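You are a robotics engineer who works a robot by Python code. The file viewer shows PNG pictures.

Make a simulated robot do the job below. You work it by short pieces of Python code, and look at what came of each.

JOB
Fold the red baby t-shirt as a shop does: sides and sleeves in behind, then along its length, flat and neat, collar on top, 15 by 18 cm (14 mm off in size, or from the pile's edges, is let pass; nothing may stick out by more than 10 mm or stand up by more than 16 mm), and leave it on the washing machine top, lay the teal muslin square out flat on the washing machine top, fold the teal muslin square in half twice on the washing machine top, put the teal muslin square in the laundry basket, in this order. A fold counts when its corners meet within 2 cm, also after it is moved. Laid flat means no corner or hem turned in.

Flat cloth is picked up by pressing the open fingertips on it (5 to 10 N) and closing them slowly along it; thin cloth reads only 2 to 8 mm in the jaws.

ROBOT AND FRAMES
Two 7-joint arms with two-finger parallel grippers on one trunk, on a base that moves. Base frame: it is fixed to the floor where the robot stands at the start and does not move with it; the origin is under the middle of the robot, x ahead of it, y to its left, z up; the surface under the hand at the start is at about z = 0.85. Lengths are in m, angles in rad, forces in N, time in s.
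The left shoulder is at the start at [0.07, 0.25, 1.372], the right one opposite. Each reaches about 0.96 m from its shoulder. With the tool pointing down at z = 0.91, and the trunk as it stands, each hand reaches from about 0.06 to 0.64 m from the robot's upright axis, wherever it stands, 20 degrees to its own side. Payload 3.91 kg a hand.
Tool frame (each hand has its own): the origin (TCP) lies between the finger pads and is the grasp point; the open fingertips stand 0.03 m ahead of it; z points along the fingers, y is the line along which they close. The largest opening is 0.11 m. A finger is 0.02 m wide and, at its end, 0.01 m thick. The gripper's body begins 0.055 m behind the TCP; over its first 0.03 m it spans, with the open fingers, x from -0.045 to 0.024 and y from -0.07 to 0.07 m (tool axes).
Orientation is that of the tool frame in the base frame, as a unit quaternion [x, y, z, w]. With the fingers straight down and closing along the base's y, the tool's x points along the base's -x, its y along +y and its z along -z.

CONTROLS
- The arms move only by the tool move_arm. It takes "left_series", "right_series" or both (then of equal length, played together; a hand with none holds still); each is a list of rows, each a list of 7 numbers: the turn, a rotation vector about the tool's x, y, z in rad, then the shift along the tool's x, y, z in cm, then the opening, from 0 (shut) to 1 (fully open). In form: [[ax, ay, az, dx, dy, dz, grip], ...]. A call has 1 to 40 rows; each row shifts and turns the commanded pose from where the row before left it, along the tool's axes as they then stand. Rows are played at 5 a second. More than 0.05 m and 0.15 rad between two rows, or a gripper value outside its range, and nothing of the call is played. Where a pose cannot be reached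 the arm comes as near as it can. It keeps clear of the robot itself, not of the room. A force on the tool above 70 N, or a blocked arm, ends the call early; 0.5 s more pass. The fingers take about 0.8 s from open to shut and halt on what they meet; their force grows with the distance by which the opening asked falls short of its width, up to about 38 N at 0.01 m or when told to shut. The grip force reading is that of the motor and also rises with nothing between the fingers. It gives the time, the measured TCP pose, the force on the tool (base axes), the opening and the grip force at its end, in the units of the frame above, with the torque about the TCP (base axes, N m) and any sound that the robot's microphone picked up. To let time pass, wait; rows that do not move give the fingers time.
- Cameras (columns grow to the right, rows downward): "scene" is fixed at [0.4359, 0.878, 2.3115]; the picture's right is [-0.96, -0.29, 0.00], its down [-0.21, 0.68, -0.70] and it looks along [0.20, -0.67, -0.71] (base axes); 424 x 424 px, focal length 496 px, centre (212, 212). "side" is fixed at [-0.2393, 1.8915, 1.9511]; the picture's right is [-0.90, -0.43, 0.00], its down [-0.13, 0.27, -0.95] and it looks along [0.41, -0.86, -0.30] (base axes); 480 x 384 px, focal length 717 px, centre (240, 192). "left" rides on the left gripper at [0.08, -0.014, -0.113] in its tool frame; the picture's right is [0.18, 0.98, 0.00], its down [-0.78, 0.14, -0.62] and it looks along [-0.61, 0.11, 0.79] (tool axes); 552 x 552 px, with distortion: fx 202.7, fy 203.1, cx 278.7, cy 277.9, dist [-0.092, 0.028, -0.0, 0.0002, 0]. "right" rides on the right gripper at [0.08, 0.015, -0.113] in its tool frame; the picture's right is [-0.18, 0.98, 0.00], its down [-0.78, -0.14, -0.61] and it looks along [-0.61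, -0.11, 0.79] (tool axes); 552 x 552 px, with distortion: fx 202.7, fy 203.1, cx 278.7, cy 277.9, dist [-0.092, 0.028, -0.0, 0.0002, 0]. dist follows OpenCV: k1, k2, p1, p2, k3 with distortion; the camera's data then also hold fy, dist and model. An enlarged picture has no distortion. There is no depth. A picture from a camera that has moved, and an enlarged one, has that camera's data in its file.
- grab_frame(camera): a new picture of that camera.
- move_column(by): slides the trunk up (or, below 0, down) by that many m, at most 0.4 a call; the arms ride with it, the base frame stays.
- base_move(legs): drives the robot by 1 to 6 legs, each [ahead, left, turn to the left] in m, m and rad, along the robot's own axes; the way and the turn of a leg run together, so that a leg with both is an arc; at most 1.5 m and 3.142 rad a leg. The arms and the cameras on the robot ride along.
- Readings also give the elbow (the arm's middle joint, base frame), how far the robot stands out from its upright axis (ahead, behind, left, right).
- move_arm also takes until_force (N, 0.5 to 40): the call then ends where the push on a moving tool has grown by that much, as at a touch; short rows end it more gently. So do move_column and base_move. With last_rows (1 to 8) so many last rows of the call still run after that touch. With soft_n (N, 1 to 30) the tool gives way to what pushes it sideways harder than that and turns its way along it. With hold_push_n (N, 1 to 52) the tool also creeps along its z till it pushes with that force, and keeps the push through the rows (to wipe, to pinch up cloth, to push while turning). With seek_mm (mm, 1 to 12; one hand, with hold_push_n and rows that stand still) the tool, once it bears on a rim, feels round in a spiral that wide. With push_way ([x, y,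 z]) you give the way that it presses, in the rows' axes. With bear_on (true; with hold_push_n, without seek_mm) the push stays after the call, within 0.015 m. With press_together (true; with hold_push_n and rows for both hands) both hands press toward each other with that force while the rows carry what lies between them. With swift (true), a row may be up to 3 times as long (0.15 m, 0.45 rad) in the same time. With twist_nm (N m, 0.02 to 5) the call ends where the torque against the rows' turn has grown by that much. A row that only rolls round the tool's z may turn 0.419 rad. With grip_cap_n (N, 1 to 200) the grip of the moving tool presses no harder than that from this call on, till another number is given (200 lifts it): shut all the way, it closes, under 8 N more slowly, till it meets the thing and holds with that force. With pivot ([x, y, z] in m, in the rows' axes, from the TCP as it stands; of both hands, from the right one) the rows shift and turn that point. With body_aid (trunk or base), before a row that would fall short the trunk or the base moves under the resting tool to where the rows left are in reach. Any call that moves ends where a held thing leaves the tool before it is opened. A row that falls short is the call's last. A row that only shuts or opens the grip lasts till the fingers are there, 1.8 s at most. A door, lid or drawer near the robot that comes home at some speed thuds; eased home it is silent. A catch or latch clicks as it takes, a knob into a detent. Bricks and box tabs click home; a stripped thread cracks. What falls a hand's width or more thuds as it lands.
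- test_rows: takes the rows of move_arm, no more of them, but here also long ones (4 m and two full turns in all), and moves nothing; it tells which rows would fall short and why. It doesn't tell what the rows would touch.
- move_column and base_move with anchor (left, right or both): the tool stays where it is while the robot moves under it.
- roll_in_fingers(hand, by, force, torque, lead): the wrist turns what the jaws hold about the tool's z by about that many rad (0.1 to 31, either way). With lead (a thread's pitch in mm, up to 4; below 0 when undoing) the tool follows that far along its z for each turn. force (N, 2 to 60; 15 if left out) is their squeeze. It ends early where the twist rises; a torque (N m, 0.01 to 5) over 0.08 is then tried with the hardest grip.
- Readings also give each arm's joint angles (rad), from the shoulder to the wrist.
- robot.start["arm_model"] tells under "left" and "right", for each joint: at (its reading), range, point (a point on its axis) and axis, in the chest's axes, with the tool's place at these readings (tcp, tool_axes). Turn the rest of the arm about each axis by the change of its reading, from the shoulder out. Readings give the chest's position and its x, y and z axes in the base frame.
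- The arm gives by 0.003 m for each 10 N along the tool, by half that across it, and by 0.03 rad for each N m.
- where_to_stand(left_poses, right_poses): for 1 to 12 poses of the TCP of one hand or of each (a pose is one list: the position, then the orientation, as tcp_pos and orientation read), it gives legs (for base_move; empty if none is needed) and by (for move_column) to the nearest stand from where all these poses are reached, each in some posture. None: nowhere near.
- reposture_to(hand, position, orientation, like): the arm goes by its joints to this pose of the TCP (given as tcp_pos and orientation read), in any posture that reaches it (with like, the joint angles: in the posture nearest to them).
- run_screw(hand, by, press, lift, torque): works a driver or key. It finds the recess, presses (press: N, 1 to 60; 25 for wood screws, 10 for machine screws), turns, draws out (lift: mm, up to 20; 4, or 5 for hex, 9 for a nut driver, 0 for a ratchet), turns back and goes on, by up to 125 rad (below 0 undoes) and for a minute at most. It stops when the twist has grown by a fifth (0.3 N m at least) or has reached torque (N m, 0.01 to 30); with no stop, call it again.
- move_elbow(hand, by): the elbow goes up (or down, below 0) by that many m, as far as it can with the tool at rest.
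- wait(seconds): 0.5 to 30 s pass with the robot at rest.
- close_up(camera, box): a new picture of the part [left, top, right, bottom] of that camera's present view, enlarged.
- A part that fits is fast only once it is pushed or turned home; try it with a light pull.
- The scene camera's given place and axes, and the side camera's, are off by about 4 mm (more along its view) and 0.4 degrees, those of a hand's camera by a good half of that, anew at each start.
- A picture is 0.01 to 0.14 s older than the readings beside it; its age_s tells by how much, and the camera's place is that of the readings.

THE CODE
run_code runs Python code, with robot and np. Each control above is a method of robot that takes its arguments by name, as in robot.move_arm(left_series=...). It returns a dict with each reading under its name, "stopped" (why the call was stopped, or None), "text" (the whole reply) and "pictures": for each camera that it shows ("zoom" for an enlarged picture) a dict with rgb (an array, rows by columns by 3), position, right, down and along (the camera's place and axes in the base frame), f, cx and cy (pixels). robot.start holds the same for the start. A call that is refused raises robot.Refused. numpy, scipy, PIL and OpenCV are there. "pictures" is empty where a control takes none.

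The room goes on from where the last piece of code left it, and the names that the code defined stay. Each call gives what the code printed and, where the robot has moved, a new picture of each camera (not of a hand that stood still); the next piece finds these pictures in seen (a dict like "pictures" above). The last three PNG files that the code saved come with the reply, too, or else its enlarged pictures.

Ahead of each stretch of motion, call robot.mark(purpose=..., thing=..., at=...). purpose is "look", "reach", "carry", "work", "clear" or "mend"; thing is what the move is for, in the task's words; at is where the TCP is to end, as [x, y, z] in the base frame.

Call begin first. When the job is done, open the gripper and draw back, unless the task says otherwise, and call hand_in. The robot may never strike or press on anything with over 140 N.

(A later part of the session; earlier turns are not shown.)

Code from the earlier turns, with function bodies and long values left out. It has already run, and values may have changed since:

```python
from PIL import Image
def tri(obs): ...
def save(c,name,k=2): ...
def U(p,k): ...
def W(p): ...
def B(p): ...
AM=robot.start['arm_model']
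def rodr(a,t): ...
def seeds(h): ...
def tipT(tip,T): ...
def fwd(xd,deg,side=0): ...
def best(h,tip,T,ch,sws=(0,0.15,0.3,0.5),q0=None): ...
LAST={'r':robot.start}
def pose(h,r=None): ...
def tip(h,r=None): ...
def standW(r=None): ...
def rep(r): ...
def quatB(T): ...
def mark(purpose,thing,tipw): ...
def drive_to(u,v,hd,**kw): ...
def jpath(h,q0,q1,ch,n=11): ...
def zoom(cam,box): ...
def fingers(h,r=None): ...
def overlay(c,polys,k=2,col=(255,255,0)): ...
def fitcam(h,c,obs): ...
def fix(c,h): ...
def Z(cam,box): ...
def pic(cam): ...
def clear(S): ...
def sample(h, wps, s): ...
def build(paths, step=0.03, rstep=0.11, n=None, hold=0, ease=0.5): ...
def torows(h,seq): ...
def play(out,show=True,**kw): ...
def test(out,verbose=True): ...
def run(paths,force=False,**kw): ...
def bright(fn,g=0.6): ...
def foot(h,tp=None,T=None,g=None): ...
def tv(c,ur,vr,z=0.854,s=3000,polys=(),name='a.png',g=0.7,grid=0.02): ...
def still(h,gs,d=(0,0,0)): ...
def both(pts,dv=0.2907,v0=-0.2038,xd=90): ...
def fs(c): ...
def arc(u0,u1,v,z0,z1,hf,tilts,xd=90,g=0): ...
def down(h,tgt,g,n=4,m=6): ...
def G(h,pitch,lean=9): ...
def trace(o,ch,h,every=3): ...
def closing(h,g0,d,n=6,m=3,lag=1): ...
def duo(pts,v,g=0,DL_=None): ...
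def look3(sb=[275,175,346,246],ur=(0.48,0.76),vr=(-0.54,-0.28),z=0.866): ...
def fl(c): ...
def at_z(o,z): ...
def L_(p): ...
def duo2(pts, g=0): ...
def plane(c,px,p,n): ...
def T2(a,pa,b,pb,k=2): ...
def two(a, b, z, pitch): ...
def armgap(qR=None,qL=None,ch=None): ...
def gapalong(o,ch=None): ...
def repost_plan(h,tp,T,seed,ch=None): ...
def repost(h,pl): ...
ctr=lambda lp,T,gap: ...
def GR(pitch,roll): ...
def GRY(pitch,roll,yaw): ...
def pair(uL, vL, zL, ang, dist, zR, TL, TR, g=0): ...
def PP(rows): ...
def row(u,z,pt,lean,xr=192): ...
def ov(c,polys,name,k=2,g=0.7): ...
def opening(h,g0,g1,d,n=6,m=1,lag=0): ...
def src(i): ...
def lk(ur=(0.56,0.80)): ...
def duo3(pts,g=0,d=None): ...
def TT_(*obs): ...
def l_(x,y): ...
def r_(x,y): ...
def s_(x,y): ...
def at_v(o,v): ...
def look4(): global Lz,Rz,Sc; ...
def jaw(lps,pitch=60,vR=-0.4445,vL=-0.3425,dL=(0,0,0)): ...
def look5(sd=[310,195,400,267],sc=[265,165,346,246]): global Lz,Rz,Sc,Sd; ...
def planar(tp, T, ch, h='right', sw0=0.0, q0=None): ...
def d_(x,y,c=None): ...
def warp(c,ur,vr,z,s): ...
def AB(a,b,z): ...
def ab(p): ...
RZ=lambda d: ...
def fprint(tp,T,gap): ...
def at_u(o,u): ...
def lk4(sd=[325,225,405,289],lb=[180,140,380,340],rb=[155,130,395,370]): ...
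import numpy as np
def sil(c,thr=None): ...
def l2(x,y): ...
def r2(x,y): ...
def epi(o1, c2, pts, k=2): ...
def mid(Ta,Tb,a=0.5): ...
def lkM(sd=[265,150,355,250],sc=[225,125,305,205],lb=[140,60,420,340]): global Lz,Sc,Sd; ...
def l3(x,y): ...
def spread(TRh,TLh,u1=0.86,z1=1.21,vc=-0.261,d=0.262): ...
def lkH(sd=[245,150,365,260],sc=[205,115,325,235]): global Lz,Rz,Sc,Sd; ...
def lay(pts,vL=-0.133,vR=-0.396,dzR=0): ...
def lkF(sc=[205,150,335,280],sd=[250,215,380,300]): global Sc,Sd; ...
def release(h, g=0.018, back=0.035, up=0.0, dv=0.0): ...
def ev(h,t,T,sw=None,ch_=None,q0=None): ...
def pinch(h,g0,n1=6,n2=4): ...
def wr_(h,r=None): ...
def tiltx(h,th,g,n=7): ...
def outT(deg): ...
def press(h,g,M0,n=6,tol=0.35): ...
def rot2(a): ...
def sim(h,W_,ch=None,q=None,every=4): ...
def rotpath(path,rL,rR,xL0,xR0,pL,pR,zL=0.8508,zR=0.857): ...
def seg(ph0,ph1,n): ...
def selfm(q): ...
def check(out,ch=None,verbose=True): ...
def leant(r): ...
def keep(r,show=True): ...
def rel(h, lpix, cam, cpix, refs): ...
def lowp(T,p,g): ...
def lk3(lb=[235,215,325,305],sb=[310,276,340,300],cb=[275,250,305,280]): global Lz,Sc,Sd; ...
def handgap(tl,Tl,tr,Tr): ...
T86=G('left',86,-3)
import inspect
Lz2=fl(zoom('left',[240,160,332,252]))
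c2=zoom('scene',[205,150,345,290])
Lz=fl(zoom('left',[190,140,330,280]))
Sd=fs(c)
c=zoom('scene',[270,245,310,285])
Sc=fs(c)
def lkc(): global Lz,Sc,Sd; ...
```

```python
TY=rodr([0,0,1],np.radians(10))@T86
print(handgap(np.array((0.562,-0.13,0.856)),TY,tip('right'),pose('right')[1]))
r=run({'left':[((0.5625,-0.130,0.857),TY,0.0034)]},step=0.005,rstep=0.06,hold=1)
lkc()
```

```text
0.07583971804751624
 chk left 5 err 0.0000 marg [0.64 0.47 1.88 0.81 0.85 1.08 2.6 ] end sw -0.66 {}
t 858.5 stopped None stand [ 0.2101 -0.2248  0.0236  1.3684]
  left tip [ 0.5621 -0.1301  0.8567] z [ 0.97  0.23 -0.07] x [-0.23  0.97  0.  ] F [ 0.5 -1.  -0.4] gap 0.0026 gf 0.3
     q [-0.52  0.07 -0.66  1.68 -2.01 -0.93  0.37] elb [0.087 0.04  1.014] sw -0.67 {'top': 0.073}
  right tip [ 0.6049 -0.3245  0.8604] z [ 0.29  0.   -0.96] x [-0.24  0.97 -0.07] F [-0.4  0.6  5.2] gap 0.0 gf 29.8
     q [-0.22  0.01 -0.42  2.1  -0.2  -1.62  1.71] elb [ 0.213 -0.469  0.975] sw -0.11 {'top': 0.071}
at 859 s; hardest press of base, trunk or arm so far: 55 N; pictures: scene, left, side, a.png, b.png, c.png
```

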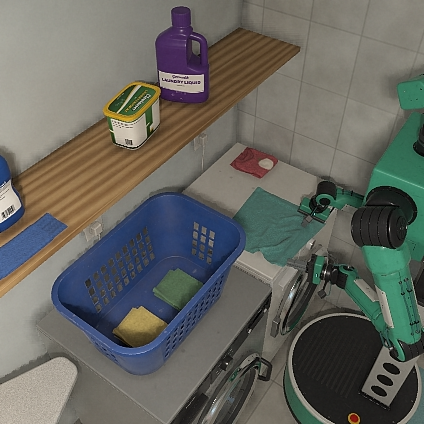

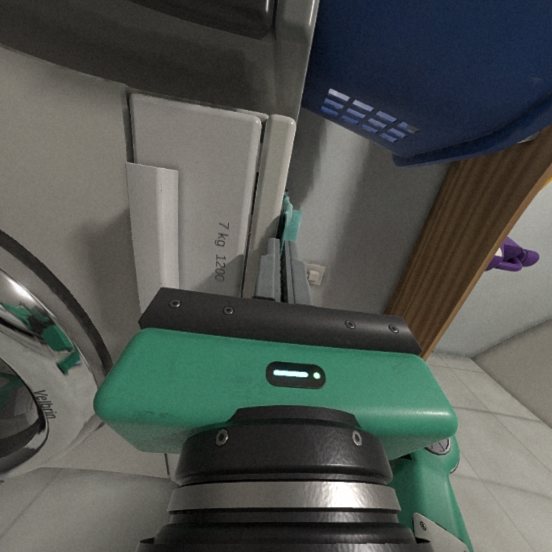

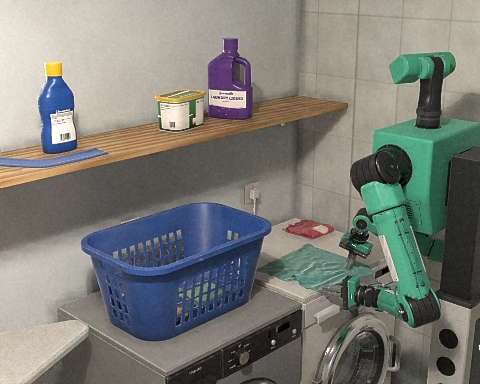

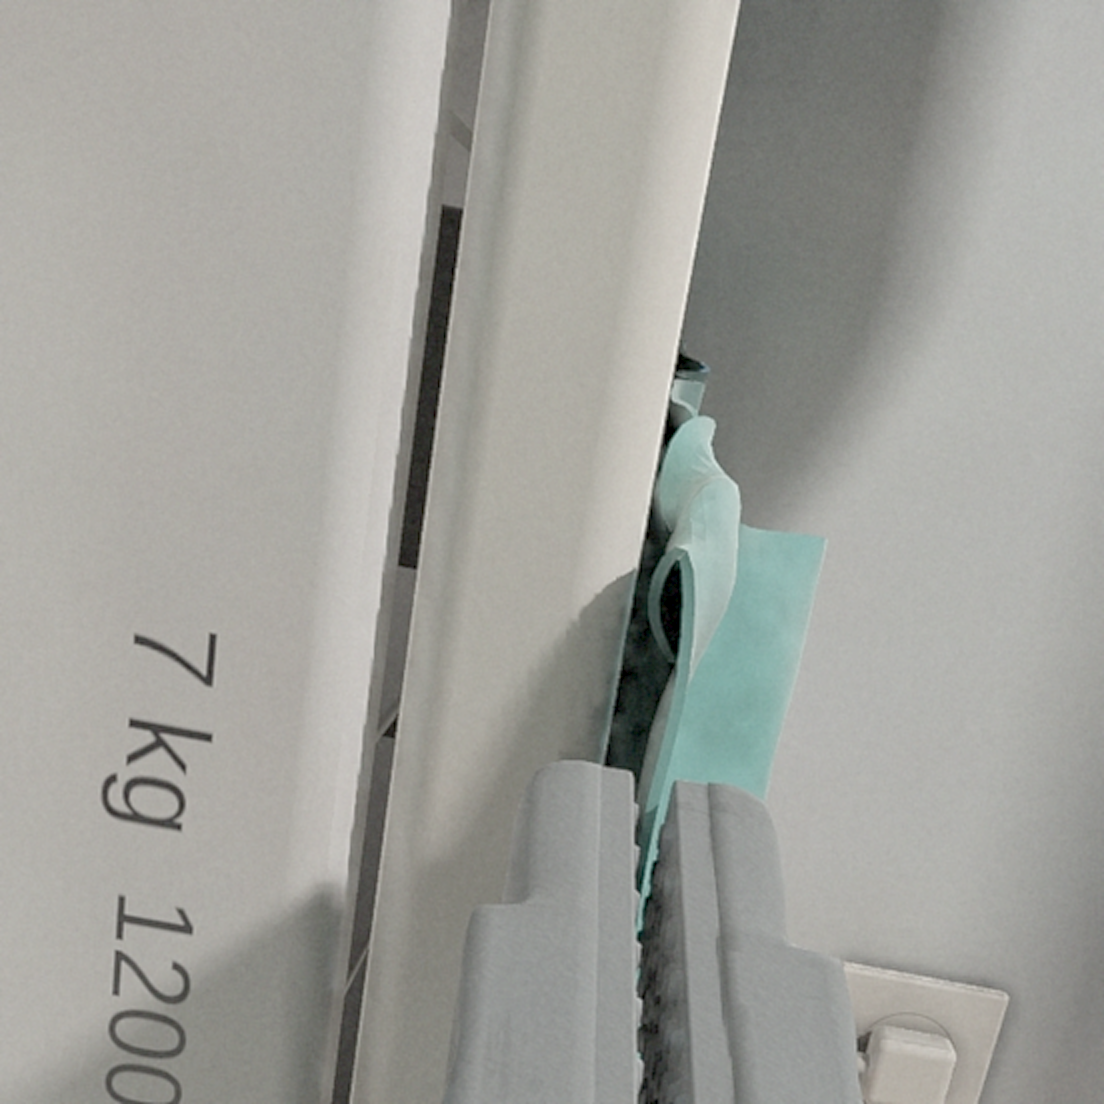

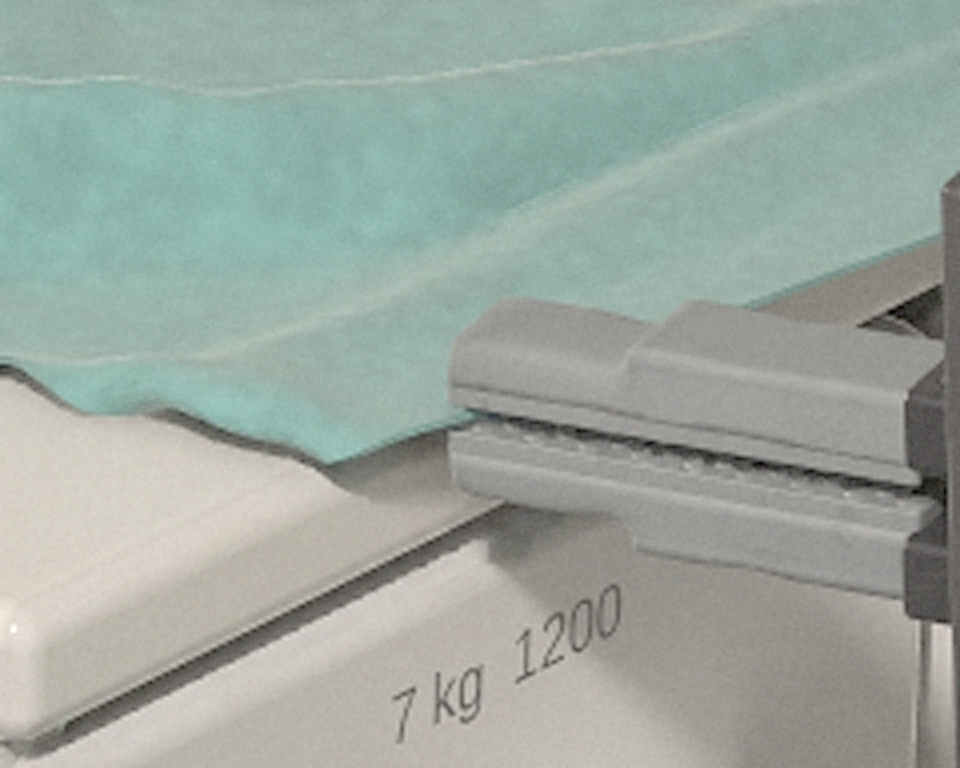

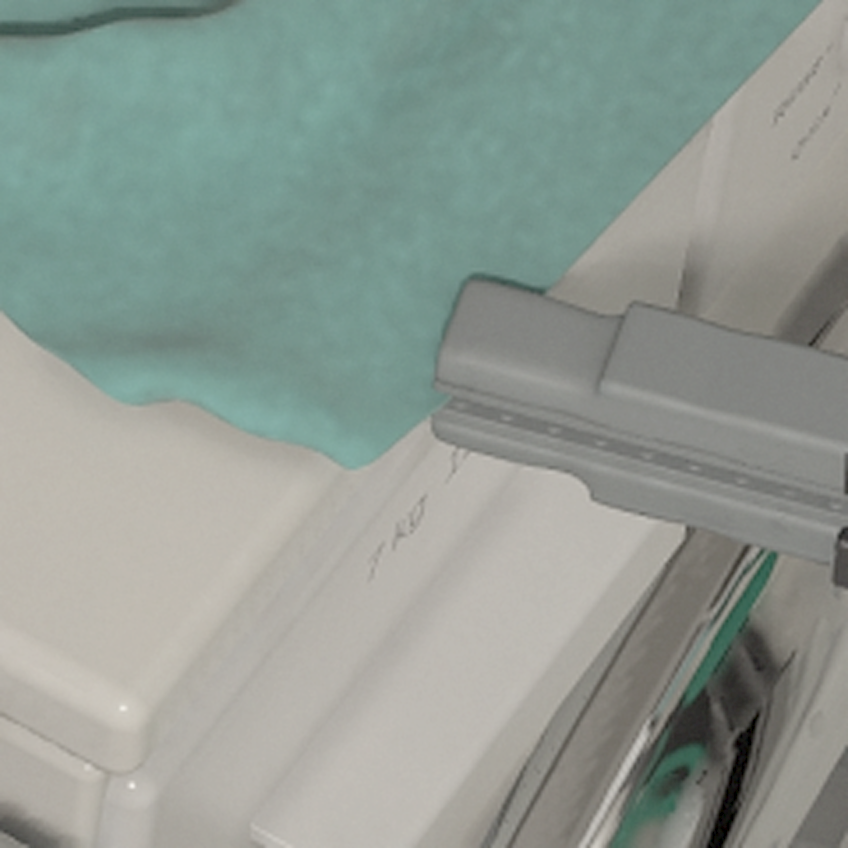

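```python
r=run({'left':[(None,None,0.0)]},n=2,hold=0)
print(LAST['r']['left_finger_gap'],LAST['r']['left_grip_force'])
r=run({'left':[((0.544,-0.133,0.855),TY,0.0)]},step=0.008,hold=1)
lkc()
```

```text
chk left 2 err 0.0000 marg [0.64 0.47 1.91 0.84 0.85 1.08 2.64] end sw -0.66 {}
t 859.5 stopped None stand [ 0.2101 -0.2248  0.0236  1.3684]
  left tip [ 0.5624 -0.1302  0.8573] z [ 0.97  0.23 -0.07] x [-0.23  0.97  0.  ] F [ 0.9 -1.  -0.3] gap 0.0017 gf 37.9
     q [-0.52  0.07 -0.66  1.68 -2.01 -0.93  0.37] elb [0.087 0.04  1.014] sw -0.67 {'top': 0.073}
  right tip [ 0.6049 -0.3245  0.8603] z [ 0.29  0.   -0.96] x [-0.24  0.97 -0.07] F [-0.2  1.2  5.5] gap 0.0 gf 29.6
     q [-0.22  0.01 -0.42  2.1  -0.2  -1.62  1.71] elb [ 0.213 -0.469  0.975] sw -0.11 {'top': 0.071}
0.0017 37.9
 chk left 4 err 0.0000 marg [0.61 0.47 1.89 0.83 0.83 1.05 2.62] end sw -0.72 {}
t 860.4 stopped None stand [ 0.2101 -0.2248  0.0236  1.3683]
  left tip [ 0.5441 -0.1329  0.8546] z [ 0.97  0.22 -0.07] x [-0.22  0.98  0.01] F [ 0.9 -1.4 -0.4] gap 0.0017 gf 38.3
     q [-0.55  0.08 -0.67  1.68 -2.05 -0.95  0.39] elb [0.075 0.043 1.02 ] sw -0.74 {}
  right tip [ 0.6049 -0.3245  0.8604] z [ 0.29  0.   -0.96] x [-0.24  0.97 -0.07] F [-0.1  0.9  5.3] gap 0.0 gf 29.7
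     q [-0.22  0.01 -0.42  2.1  -0.2  -1.62  1.71] elb [ 0.213 -0.469  0.974] sw -0.11 {'top': 0.07}
at 860 s; hardest press of base, trunk or arm so far: 55 N; pictures: scene, left, side, a.png, b.png, c.png
```

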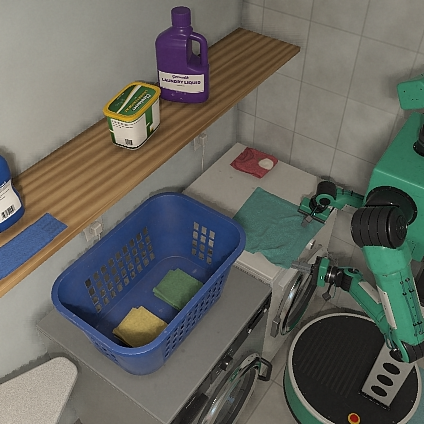

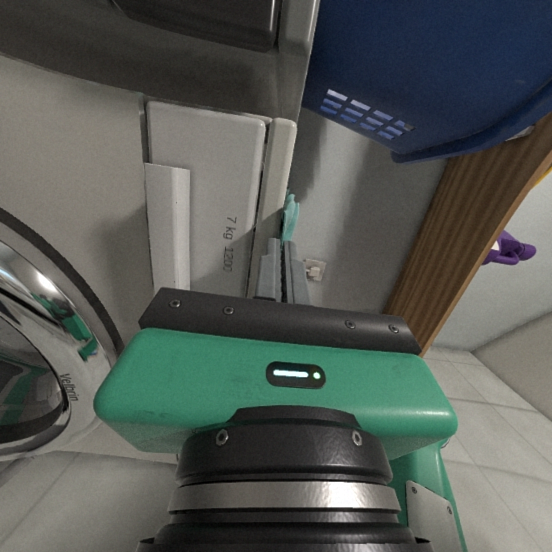

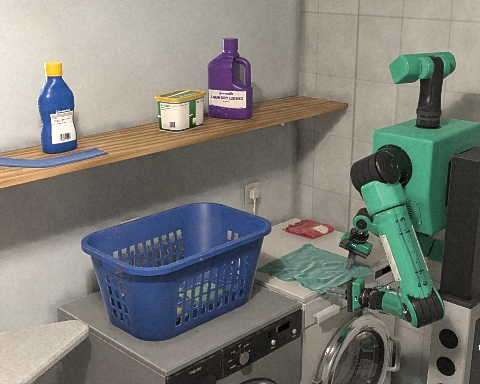

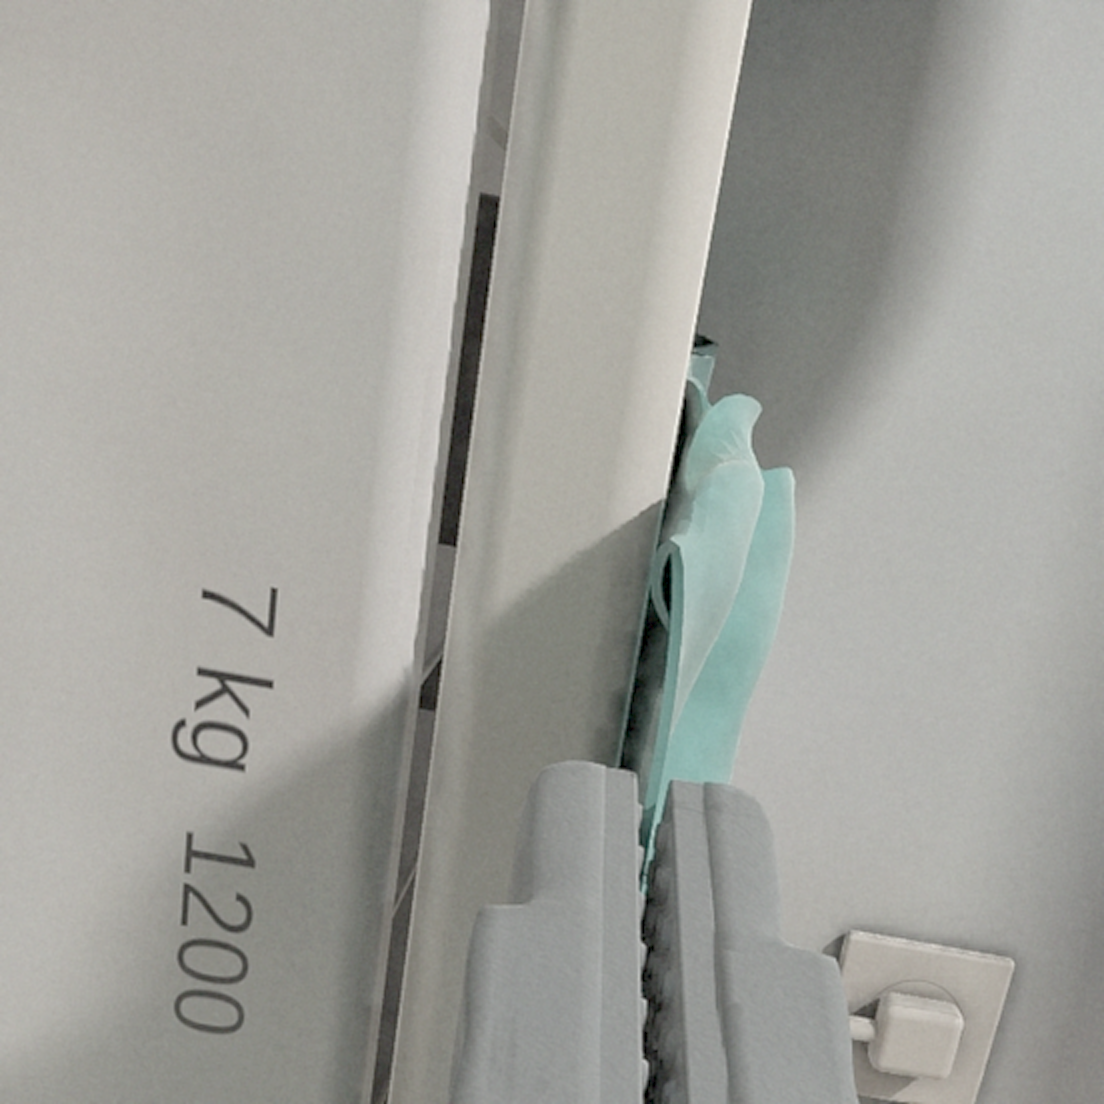

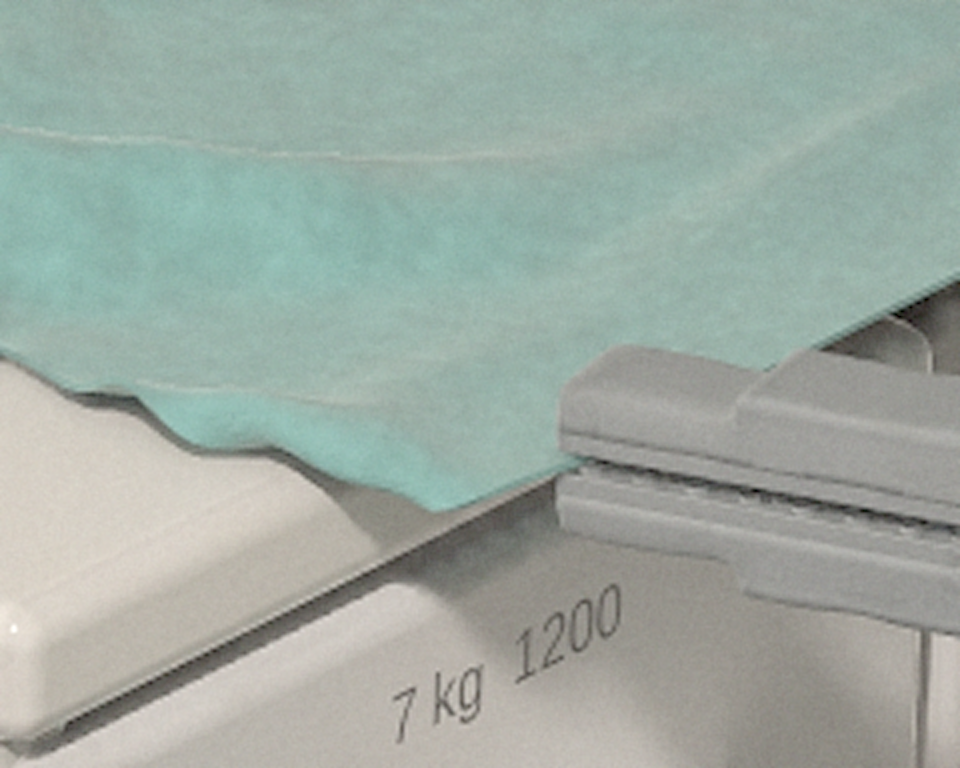

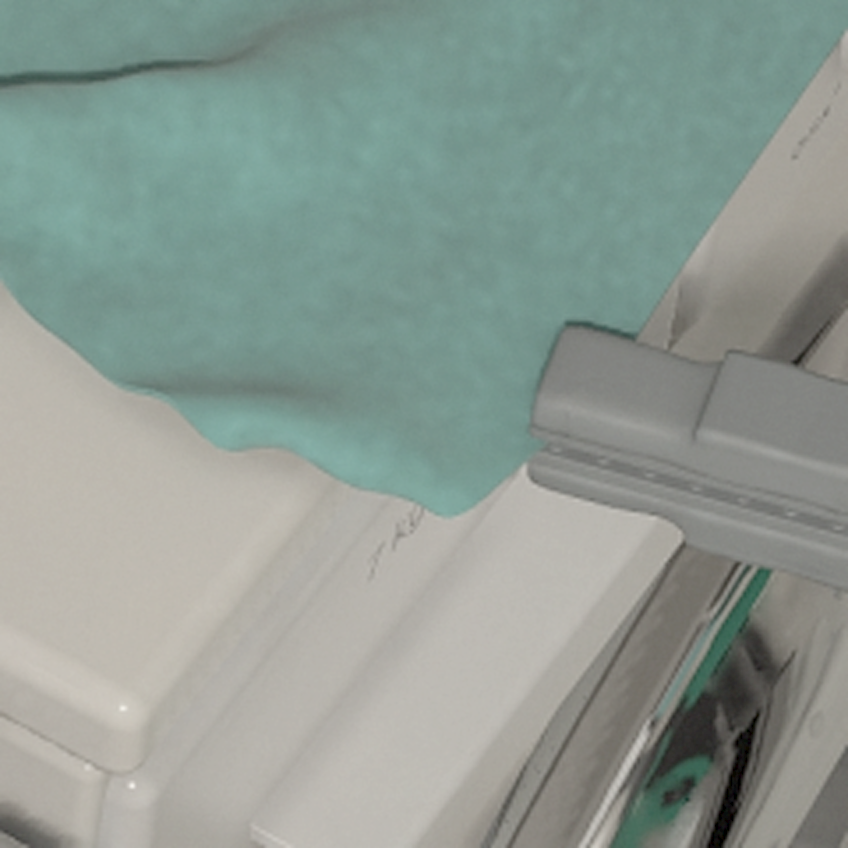

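```python
TY5=rodr([0,0,1],np.radians(5))@T86
r=run({'left':[((0.544,-0.135,0.849),TY,0.030),((0.549,-0.140,0.845),TY5,0.038),((0.561,-0.142,0.845),TY5,0.038)]},step=0.008,hold=1)
lkc()
```

```text
chk left 6 err 0.0000 marg [0.61 0.47 1.88 0.85 0.81 1.06 2.58] end sw -0.63 {}
t 862.1 stopped None stand [ 0.2101 -0.2248  0.0236  1.3683]
  left tip [ 0.5607 -0.1418  0.8451] z [ 0.99  0.15 -0.06] x [-0.15  0.99  0.  ] F [ 0.4 -0.5  0.3] gap 0.038 gf 0.1
     q [-0.5   0.1  -0.68  1.65 -2.05 -0.9   0.42] elb [0.093 0.053 1.011] sw -0.64 {'top': 0.077}
  right tip [ 0.605  -0.3246  0.8604] z [ 0.29  0.   -0.96] x [-0.24  0.97 -0.07] F [-0.3  0.8  5.2] gap 0.0 gf 29.8
     q [-0.22  0.01 -0.42  2.1  -0.2  -1.62  1.71] elb [ 0.213 -0.469  0.974] sw -0.11 {'top': 0.07}
at 862 s; hardest press of base, trunk or arm so far: 55 N; pictures: scene, left, side, a.png, b.png, c.png
```

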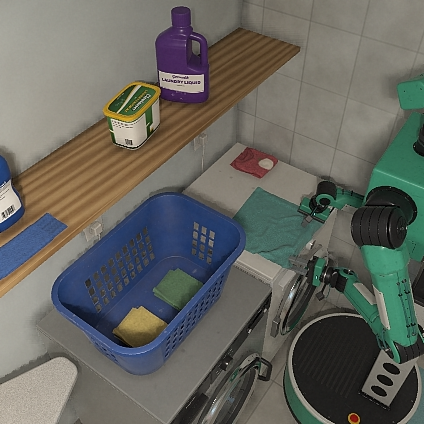

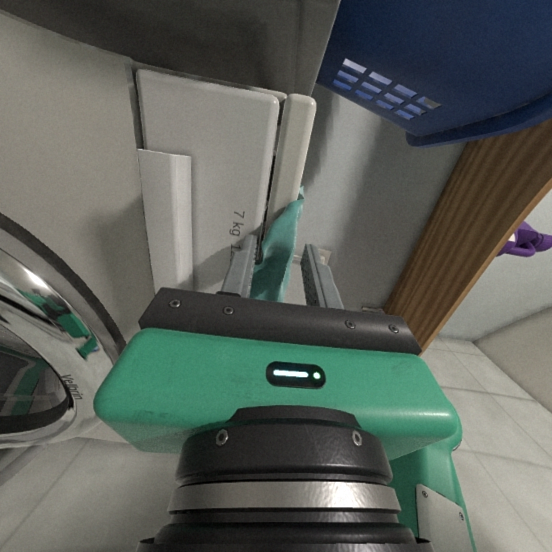

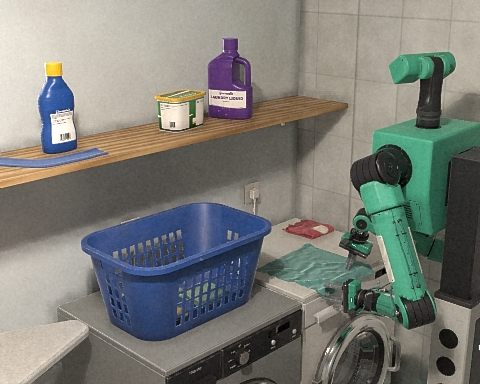

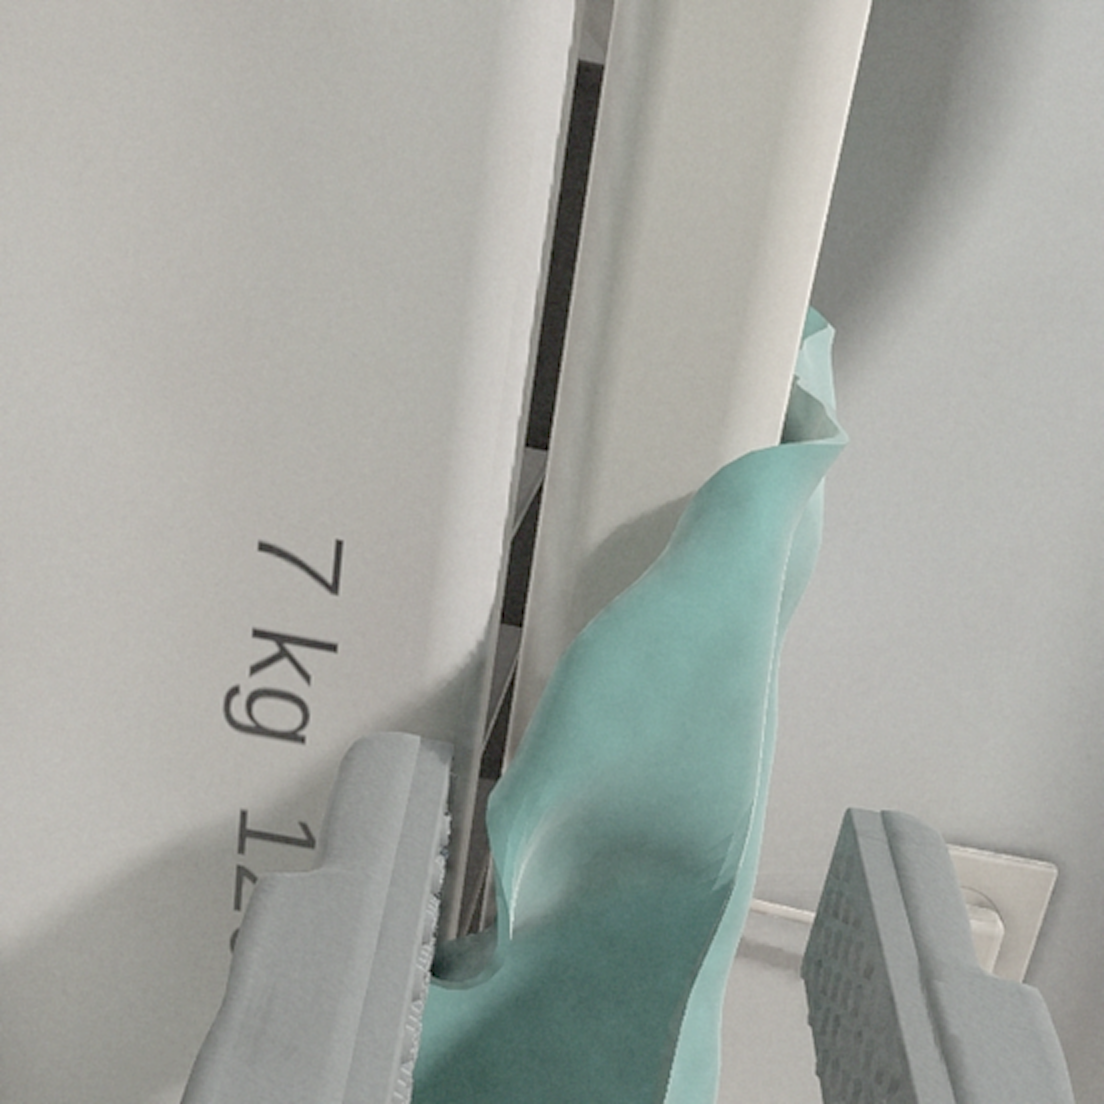

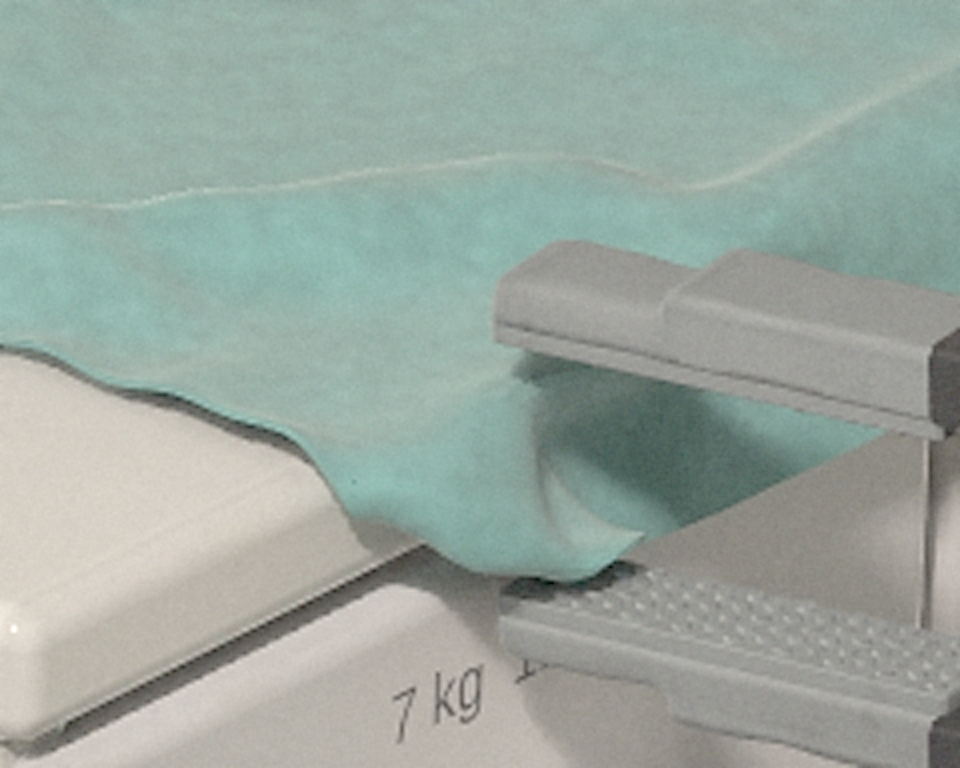

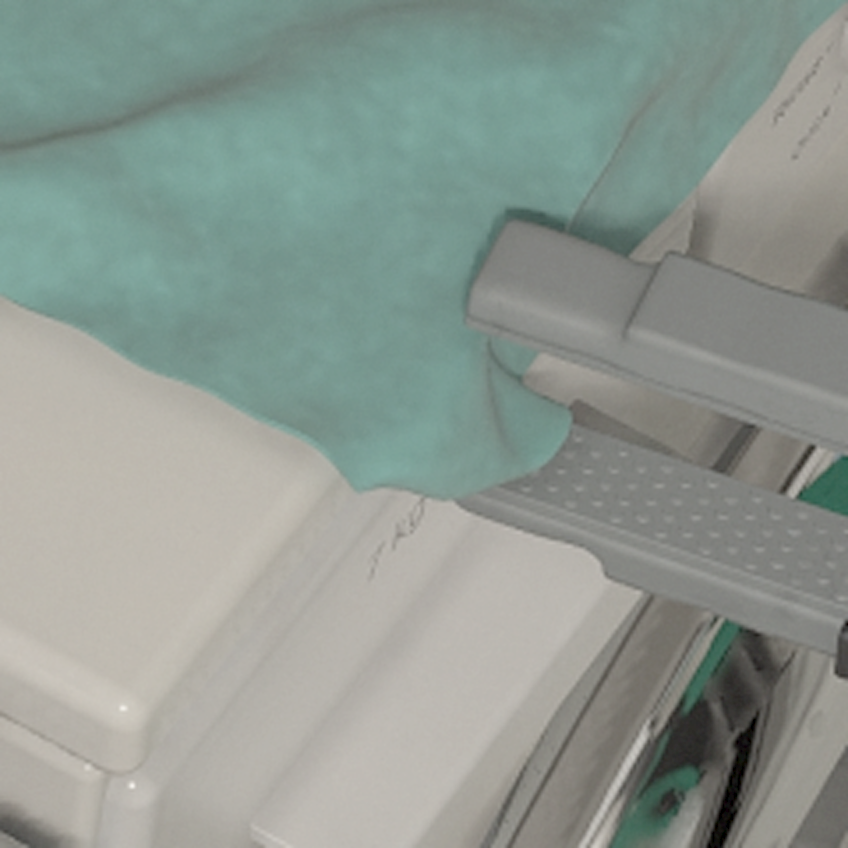

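```python
c=zoom('side',[305,255,375,311]);save(c,'a.png',2);bright('a.png',0.6);Sd=fs(c)
c=zoom('scene',[265,205,345,285]);save(c,'b.png',2);bright('b.png',0.6);Sc=fs(c)
Rz=zoom('right',[0,0,552,552]) if False else None
g=robot.grab_frame(camera='right')['pictures']['right'];Image.fromarray(g['rgb']).resize((1104,1104),Image.LANCZOS).save('c.png');bright('c.png',0.6)
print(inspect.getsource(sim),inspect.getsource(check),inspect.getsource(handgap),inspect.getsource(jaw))
```

```text
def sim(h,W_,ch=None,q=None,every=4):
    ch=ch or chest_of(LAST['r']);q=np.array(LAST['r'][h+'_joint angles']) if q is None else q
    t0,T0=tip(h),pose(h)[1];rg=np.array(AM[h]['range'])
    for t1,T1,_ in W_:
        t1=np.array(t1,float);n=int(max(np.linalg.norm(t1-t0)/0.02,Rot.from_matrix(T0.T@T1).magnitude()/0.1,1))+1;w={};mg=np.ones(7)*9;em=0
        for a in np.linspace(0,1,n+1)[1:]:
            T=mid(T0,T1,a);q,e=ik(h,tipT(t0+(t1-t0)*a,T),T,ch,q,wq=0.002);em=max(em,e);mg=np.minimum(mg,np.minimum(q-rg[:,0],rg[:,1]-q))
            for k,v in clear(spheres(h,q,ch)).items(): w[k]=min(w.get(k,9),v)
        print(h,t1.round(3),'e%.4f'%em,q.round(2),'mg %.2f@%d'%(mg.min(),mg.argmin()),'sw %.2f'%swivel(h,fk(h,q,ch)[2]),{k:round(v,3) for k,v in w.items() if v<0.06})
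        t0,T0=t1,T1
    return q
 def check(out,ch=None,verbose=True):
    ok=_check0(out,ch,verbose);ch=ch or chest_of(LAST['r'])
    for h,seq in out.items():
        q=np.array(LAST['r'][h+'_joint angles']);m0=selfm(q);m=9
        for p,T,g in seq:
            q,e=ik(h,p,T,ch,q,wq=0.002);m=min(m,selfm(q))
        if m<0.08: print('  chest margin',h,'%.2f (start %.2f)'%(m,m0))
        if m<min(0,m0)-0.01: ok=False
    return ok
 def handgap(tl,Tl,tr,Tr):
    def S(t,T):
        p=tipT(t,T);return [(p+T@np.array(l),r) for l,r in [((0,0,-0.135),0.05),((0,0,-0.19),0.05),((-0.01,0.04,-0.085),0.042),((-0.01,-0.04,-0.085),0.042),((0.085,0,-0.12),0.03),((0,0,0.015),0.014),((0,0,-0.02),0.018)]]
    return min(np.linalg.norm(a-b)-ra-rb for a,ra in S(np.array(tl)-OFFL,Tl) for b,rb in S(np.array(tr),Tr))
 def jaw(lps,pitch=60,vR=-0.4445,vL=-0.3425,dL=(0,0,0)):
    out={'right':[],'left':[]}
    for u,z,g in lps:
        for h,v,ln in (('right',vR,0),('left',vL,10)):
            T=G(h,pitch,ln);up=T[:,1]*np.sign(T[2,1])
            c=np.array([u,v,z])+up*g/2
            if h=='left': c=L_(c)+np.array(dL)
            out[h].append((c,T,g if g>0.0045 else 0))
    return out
at 862 s; hardest press of base, trunk or arm so far: 55 N; pictures: a.png, b.png, c.png
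```

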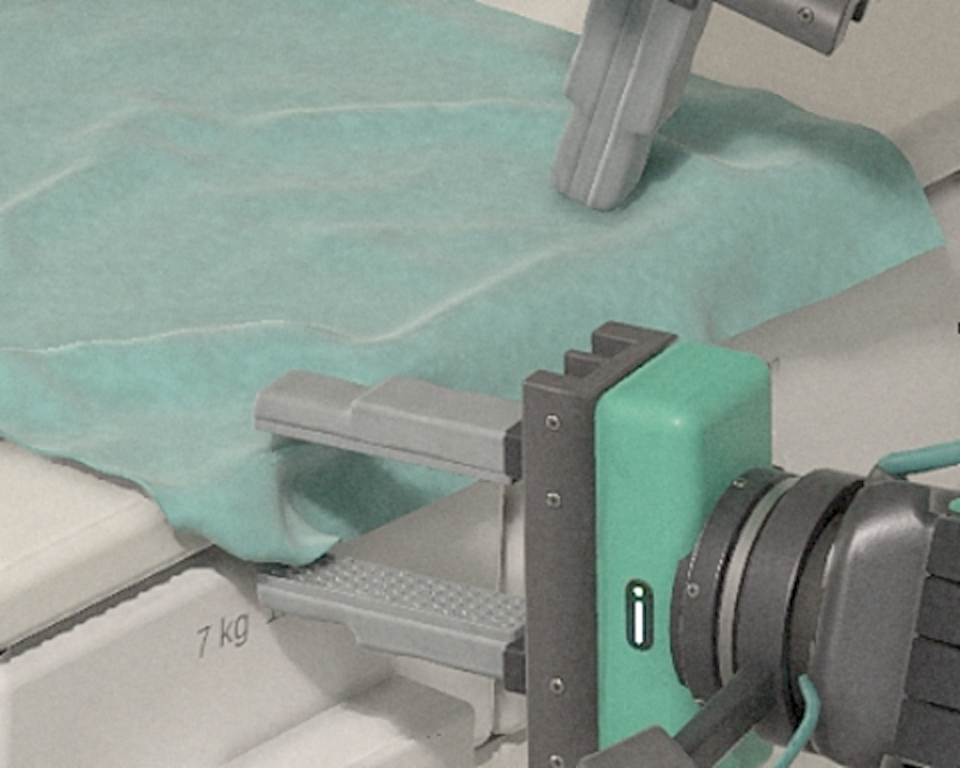

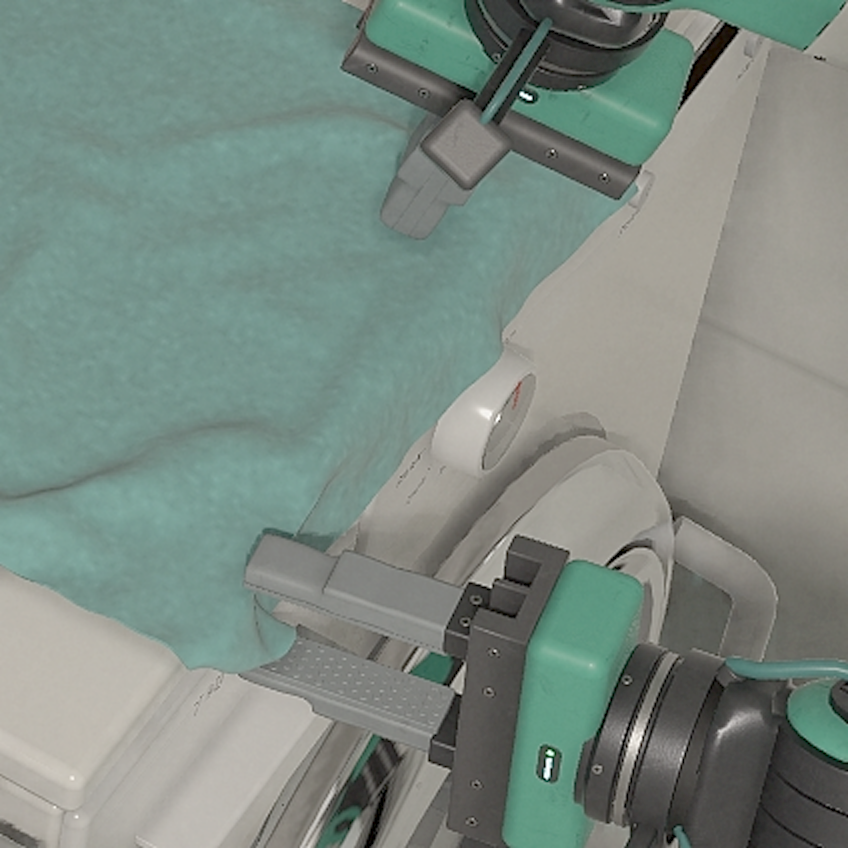

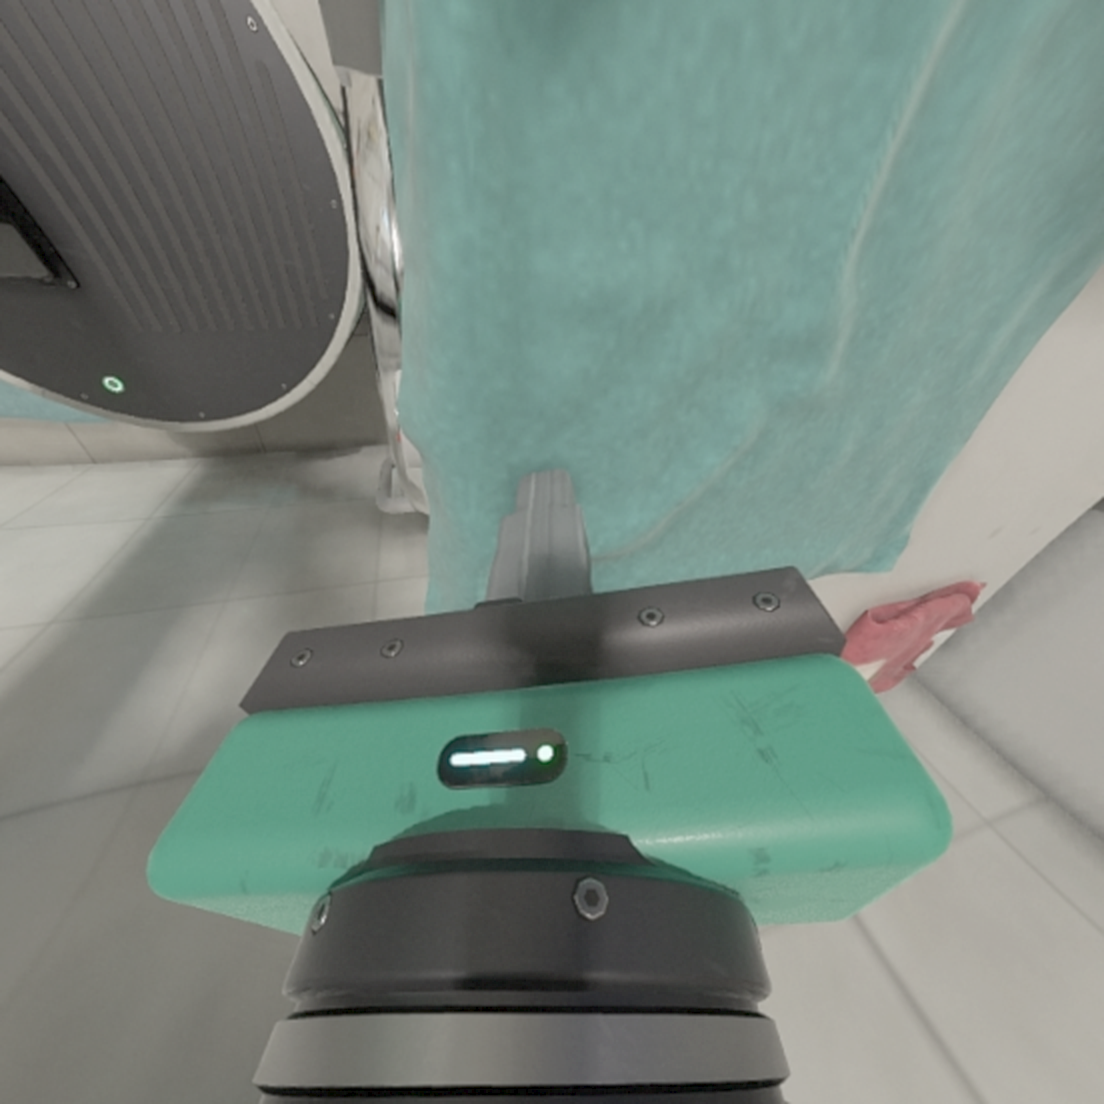

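```python
Rz_=lambda d: rodr([0,0,1],np.radians(d))
TLm=Rz_(-23)@G('left',86,-3)
TRm=Rz_(20)@G('right',86,0)
print(TLm.round(2),TRm.round(2))
q=sim('left',[((0.545,-0.138,0.848),TLm,0),((0.525,-0.130,0.856),TLm,0),((0.54,-0.165,0.84),TLm,0),((0.53,-0.07,0.856),Rz_(10)@T86,0)])
T0=pose('right')[1]
Wp=[((0.60,-0.33,0.90),fwd(80,17),0),((0.57,-0.33,0.93),fwd(10,25),0),((0.54,-0.31,0.92),fwd(-55,45),0),((0.51,-0.26,0.87),Rz_(15)@G('right',75,0),0),((0.50,-0.225,0.84),TRm,0),((0.555,-0.205,0.84),TRm,0)]
q=sim('right',Wp)
for vl in (-0.13,-0.15,-0.165,-0.175): print(vl,handgap((0.53,vl,0.856),TLm,(0.53,-0.205,0.86),TRm))
```

```text
[[ 0.34  0.06  0.94]
 [ 0.94 -0.03 -0.34]
 [ 0.    1.   -0.07]] [[ 0.34 -0.07  0.94]
 [-0.94 -0.02  0.34]
 [ 0.   -1.   -0.07]]
left [ 0.545 -0.138  0.848] e0.0000 [-0.42  0.47 -0.81  1.77 -2.08 -0.62  0.63] mg 0.57@1 sw -0.04 {}
left [ 0.525 -0.13   0.856] e0.0000 [-0.46  0.5  -0.81  1.81 -2.09 -0.65  0.63] mg 0.69@0 sw -0.14 {}
left [ 0.54  -0.165  0.84 ] e0.0000 [-0.41  0.41 -0.84  1.73 -2.1  -0.64  0.61] mg 0.71@0 sw -0.20 {}
left [ 0.53  -0.07   0.856] e0.0000 [-0.6   0.2  -0.62  1.76 -2.   -0.93  0.44] mg 0.55@0 sw -0.69 {}
right [ 0.6  -0.33  0.9 ] e0.0000 [-0.26 -0.14 -0.33  2.19 -0.29 -1.69  1.95] mg 0.26@1 sw -0.28 {}
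right [ 0.57 -0.33  0.93] e0.0000 [-0.5  -0.39 -0.27  2.34 -0.46 -1.44  2.9 ] mg 0.01@1 sw -0.69 {}
right [ 0.54 -0.31  0.92] e0.0787 [-0.97 -0.39 -0.15  2.21  0.68 -0.27  2.99] mg 0.01@1 sw -1.42 {}
right [ 0.51 -0.26  0.87] e0.0657 [-0.92 -0.39 -0.13  1.94  1.95 -0.36  2.26] mg 0.01@1 sw -1.63 {}
right [ 0.5   -0.225  0.84 ] e0.0000 [-0.83 -0.39 -0.07  1.69  2.24 -0.67  1.94] mg 0.01@1 sw -1.71 {}
right [ 0.555 -0.205  0.84 ] e0.0000 [-0.71 -0.39 -0.11  1.65  2.23 -0.56  1.95] mg 0.01@1 sw -1.39 {}
-0.13 0.059844034181231055
-0.15 0.039879951573724155
-0.165 0.024915538726992627
-0.175 0.014945250984469041
at 862 s; hardest press of base, trunk or arm so far: 55 N; pictures: none, as the robot has not moved
```

```python
print('via 180')
Wp=[((0.60,-0.33,0.90),fwd(130,20),0),((0.57,-0.33,0.93),fwd(180,35),0),((0.54,-0.31,0.92),Rz_(8)@fwd(230,55),0),((0.51,-0.26,0.87),Rz_(15)@G('right',75,0),0),((0.50,-0.225,0.84),TRm,0),((0.555,-0.205,0.84),TRm,0)]
q=sim('right',Wp);print(selfm(q))
print('cam left')
TRl=Rz_(22)@fwd(90,84)
Wp=[((0.60,-0.33,0.90),fwd(104,25),0),((0.54,-0.31,0.90),Rz_(8)@fwd(100,55),0),((0.51,-0.26,0.87),Rz_(15)@fwd(95,75),0),((0.50,-0.225,0.84),TRl,0),((0.555,-0.205,0.84),TRl,0)]
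q=sim('right',Wp);print(selfm(q))
for vl in (-0.13,-0.15,-0.165,-0.175): print(vl,handgap((0.53,vl,0.856),TLm,(0.53,-0.205,0.86),TRl))
print(AM['right']['range'])
```

```text
via 180
right [ 0.6  -0.33  0.9 ] e0.0000 [-0.15  0.17 -0.54  2.2  -0.13 -1.7   1.43] mg 0.31@3 sw 0.09 {'wall': 0.023}
right [ 0.57 -0.33  0.93] e0.0000 [-0.08  0.48 -0.9   2.35 -0.29 -1.58  0.98] mg 0.17@3 sw 0.36 {'wall': -0.091}
right [ 0.54 -0.31  0.92] e0.0000 [ 0.04  0.67 -1.34  2.28 -0.75 -1.38  0.48] mg 0.17@3 sw 0.42 {'wall': -0.151}
right [ 0.51 -0.26  0.87] e0.0000 [ 0.1   0.58 -1.62  1.94 -1.27 -1.31  0.16] mg 0.27@3 sw 0.23 {'wall': -0.147}
right [ 0.5   -0.225  0.84 ] e0.0000 [ 0.12  0.48 -1.69  1.69 -1.52 -1.32  0.36] mg 0.65@3 sw 0.22 {'wall': -0.111}
right [ 0.555 -0.205  0.84 ] e0.0000 [ 0.19  0.44 -1.65  1.65 -1.44 -1.25  0.36] mg 0.71@5 sw 0.47 {'wall': -0.081}
0.5557546163170703
cam left
right [ 0.6  -0.33  0.9 ] e0.0000 [-0.27  0.04 -0.45  2.22 -0.27 -1.56  1.73] mg 0.29@3 sw -0.11 {}
right [ 0.54 -0.31  0.9 ] e0.0000 [-0.67  0.18 -0.55  2.23 -0.74 -0.72  2.07] mg 0.24@3 sw -0.51 {'wall': 0.013}
right [ 0.51 -0.26  0.87] e0.0104 [-0.6   0.31 -0.75  1.97 -1.57 -0.57  2.99] mg 0.01@6 sw -0.62 {'wall': -0.033}
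right [ 0.5   -0.225  0.84 ] e0.0500 [-0.58  0.26 -0.74  1.9  -1.57 -0.41  2.99] mg 0.01@6 sw -0.62 {'wall': -0.029}
right [ 0.555 -0.205  0.84 ] e0.0463 [-0.51  0.16 -0.66  1.83 -1.57 -0.31  2.99] mg 0.01@6 sw -0.50 {'wall': -0.001}
0.2756892956761192
-0.13 0.04167796787156676
-0.15 0.02213504075092114
-0.165 0.007613329819560172
-0.175 -0.0019672190423141722
[[-1.15192, 2.96706], [-0.40143, 2.56563], [-2.56563, 2.56563], [0.03491, 2.51327], [-2.86234, 2.86234], [-2.00713, 2.00713], [-3.00197, 3.00197]]
at 862 s; hardest press of base, trunk or arm so far: 55 N; pictures: none, as the robot has not moved
```

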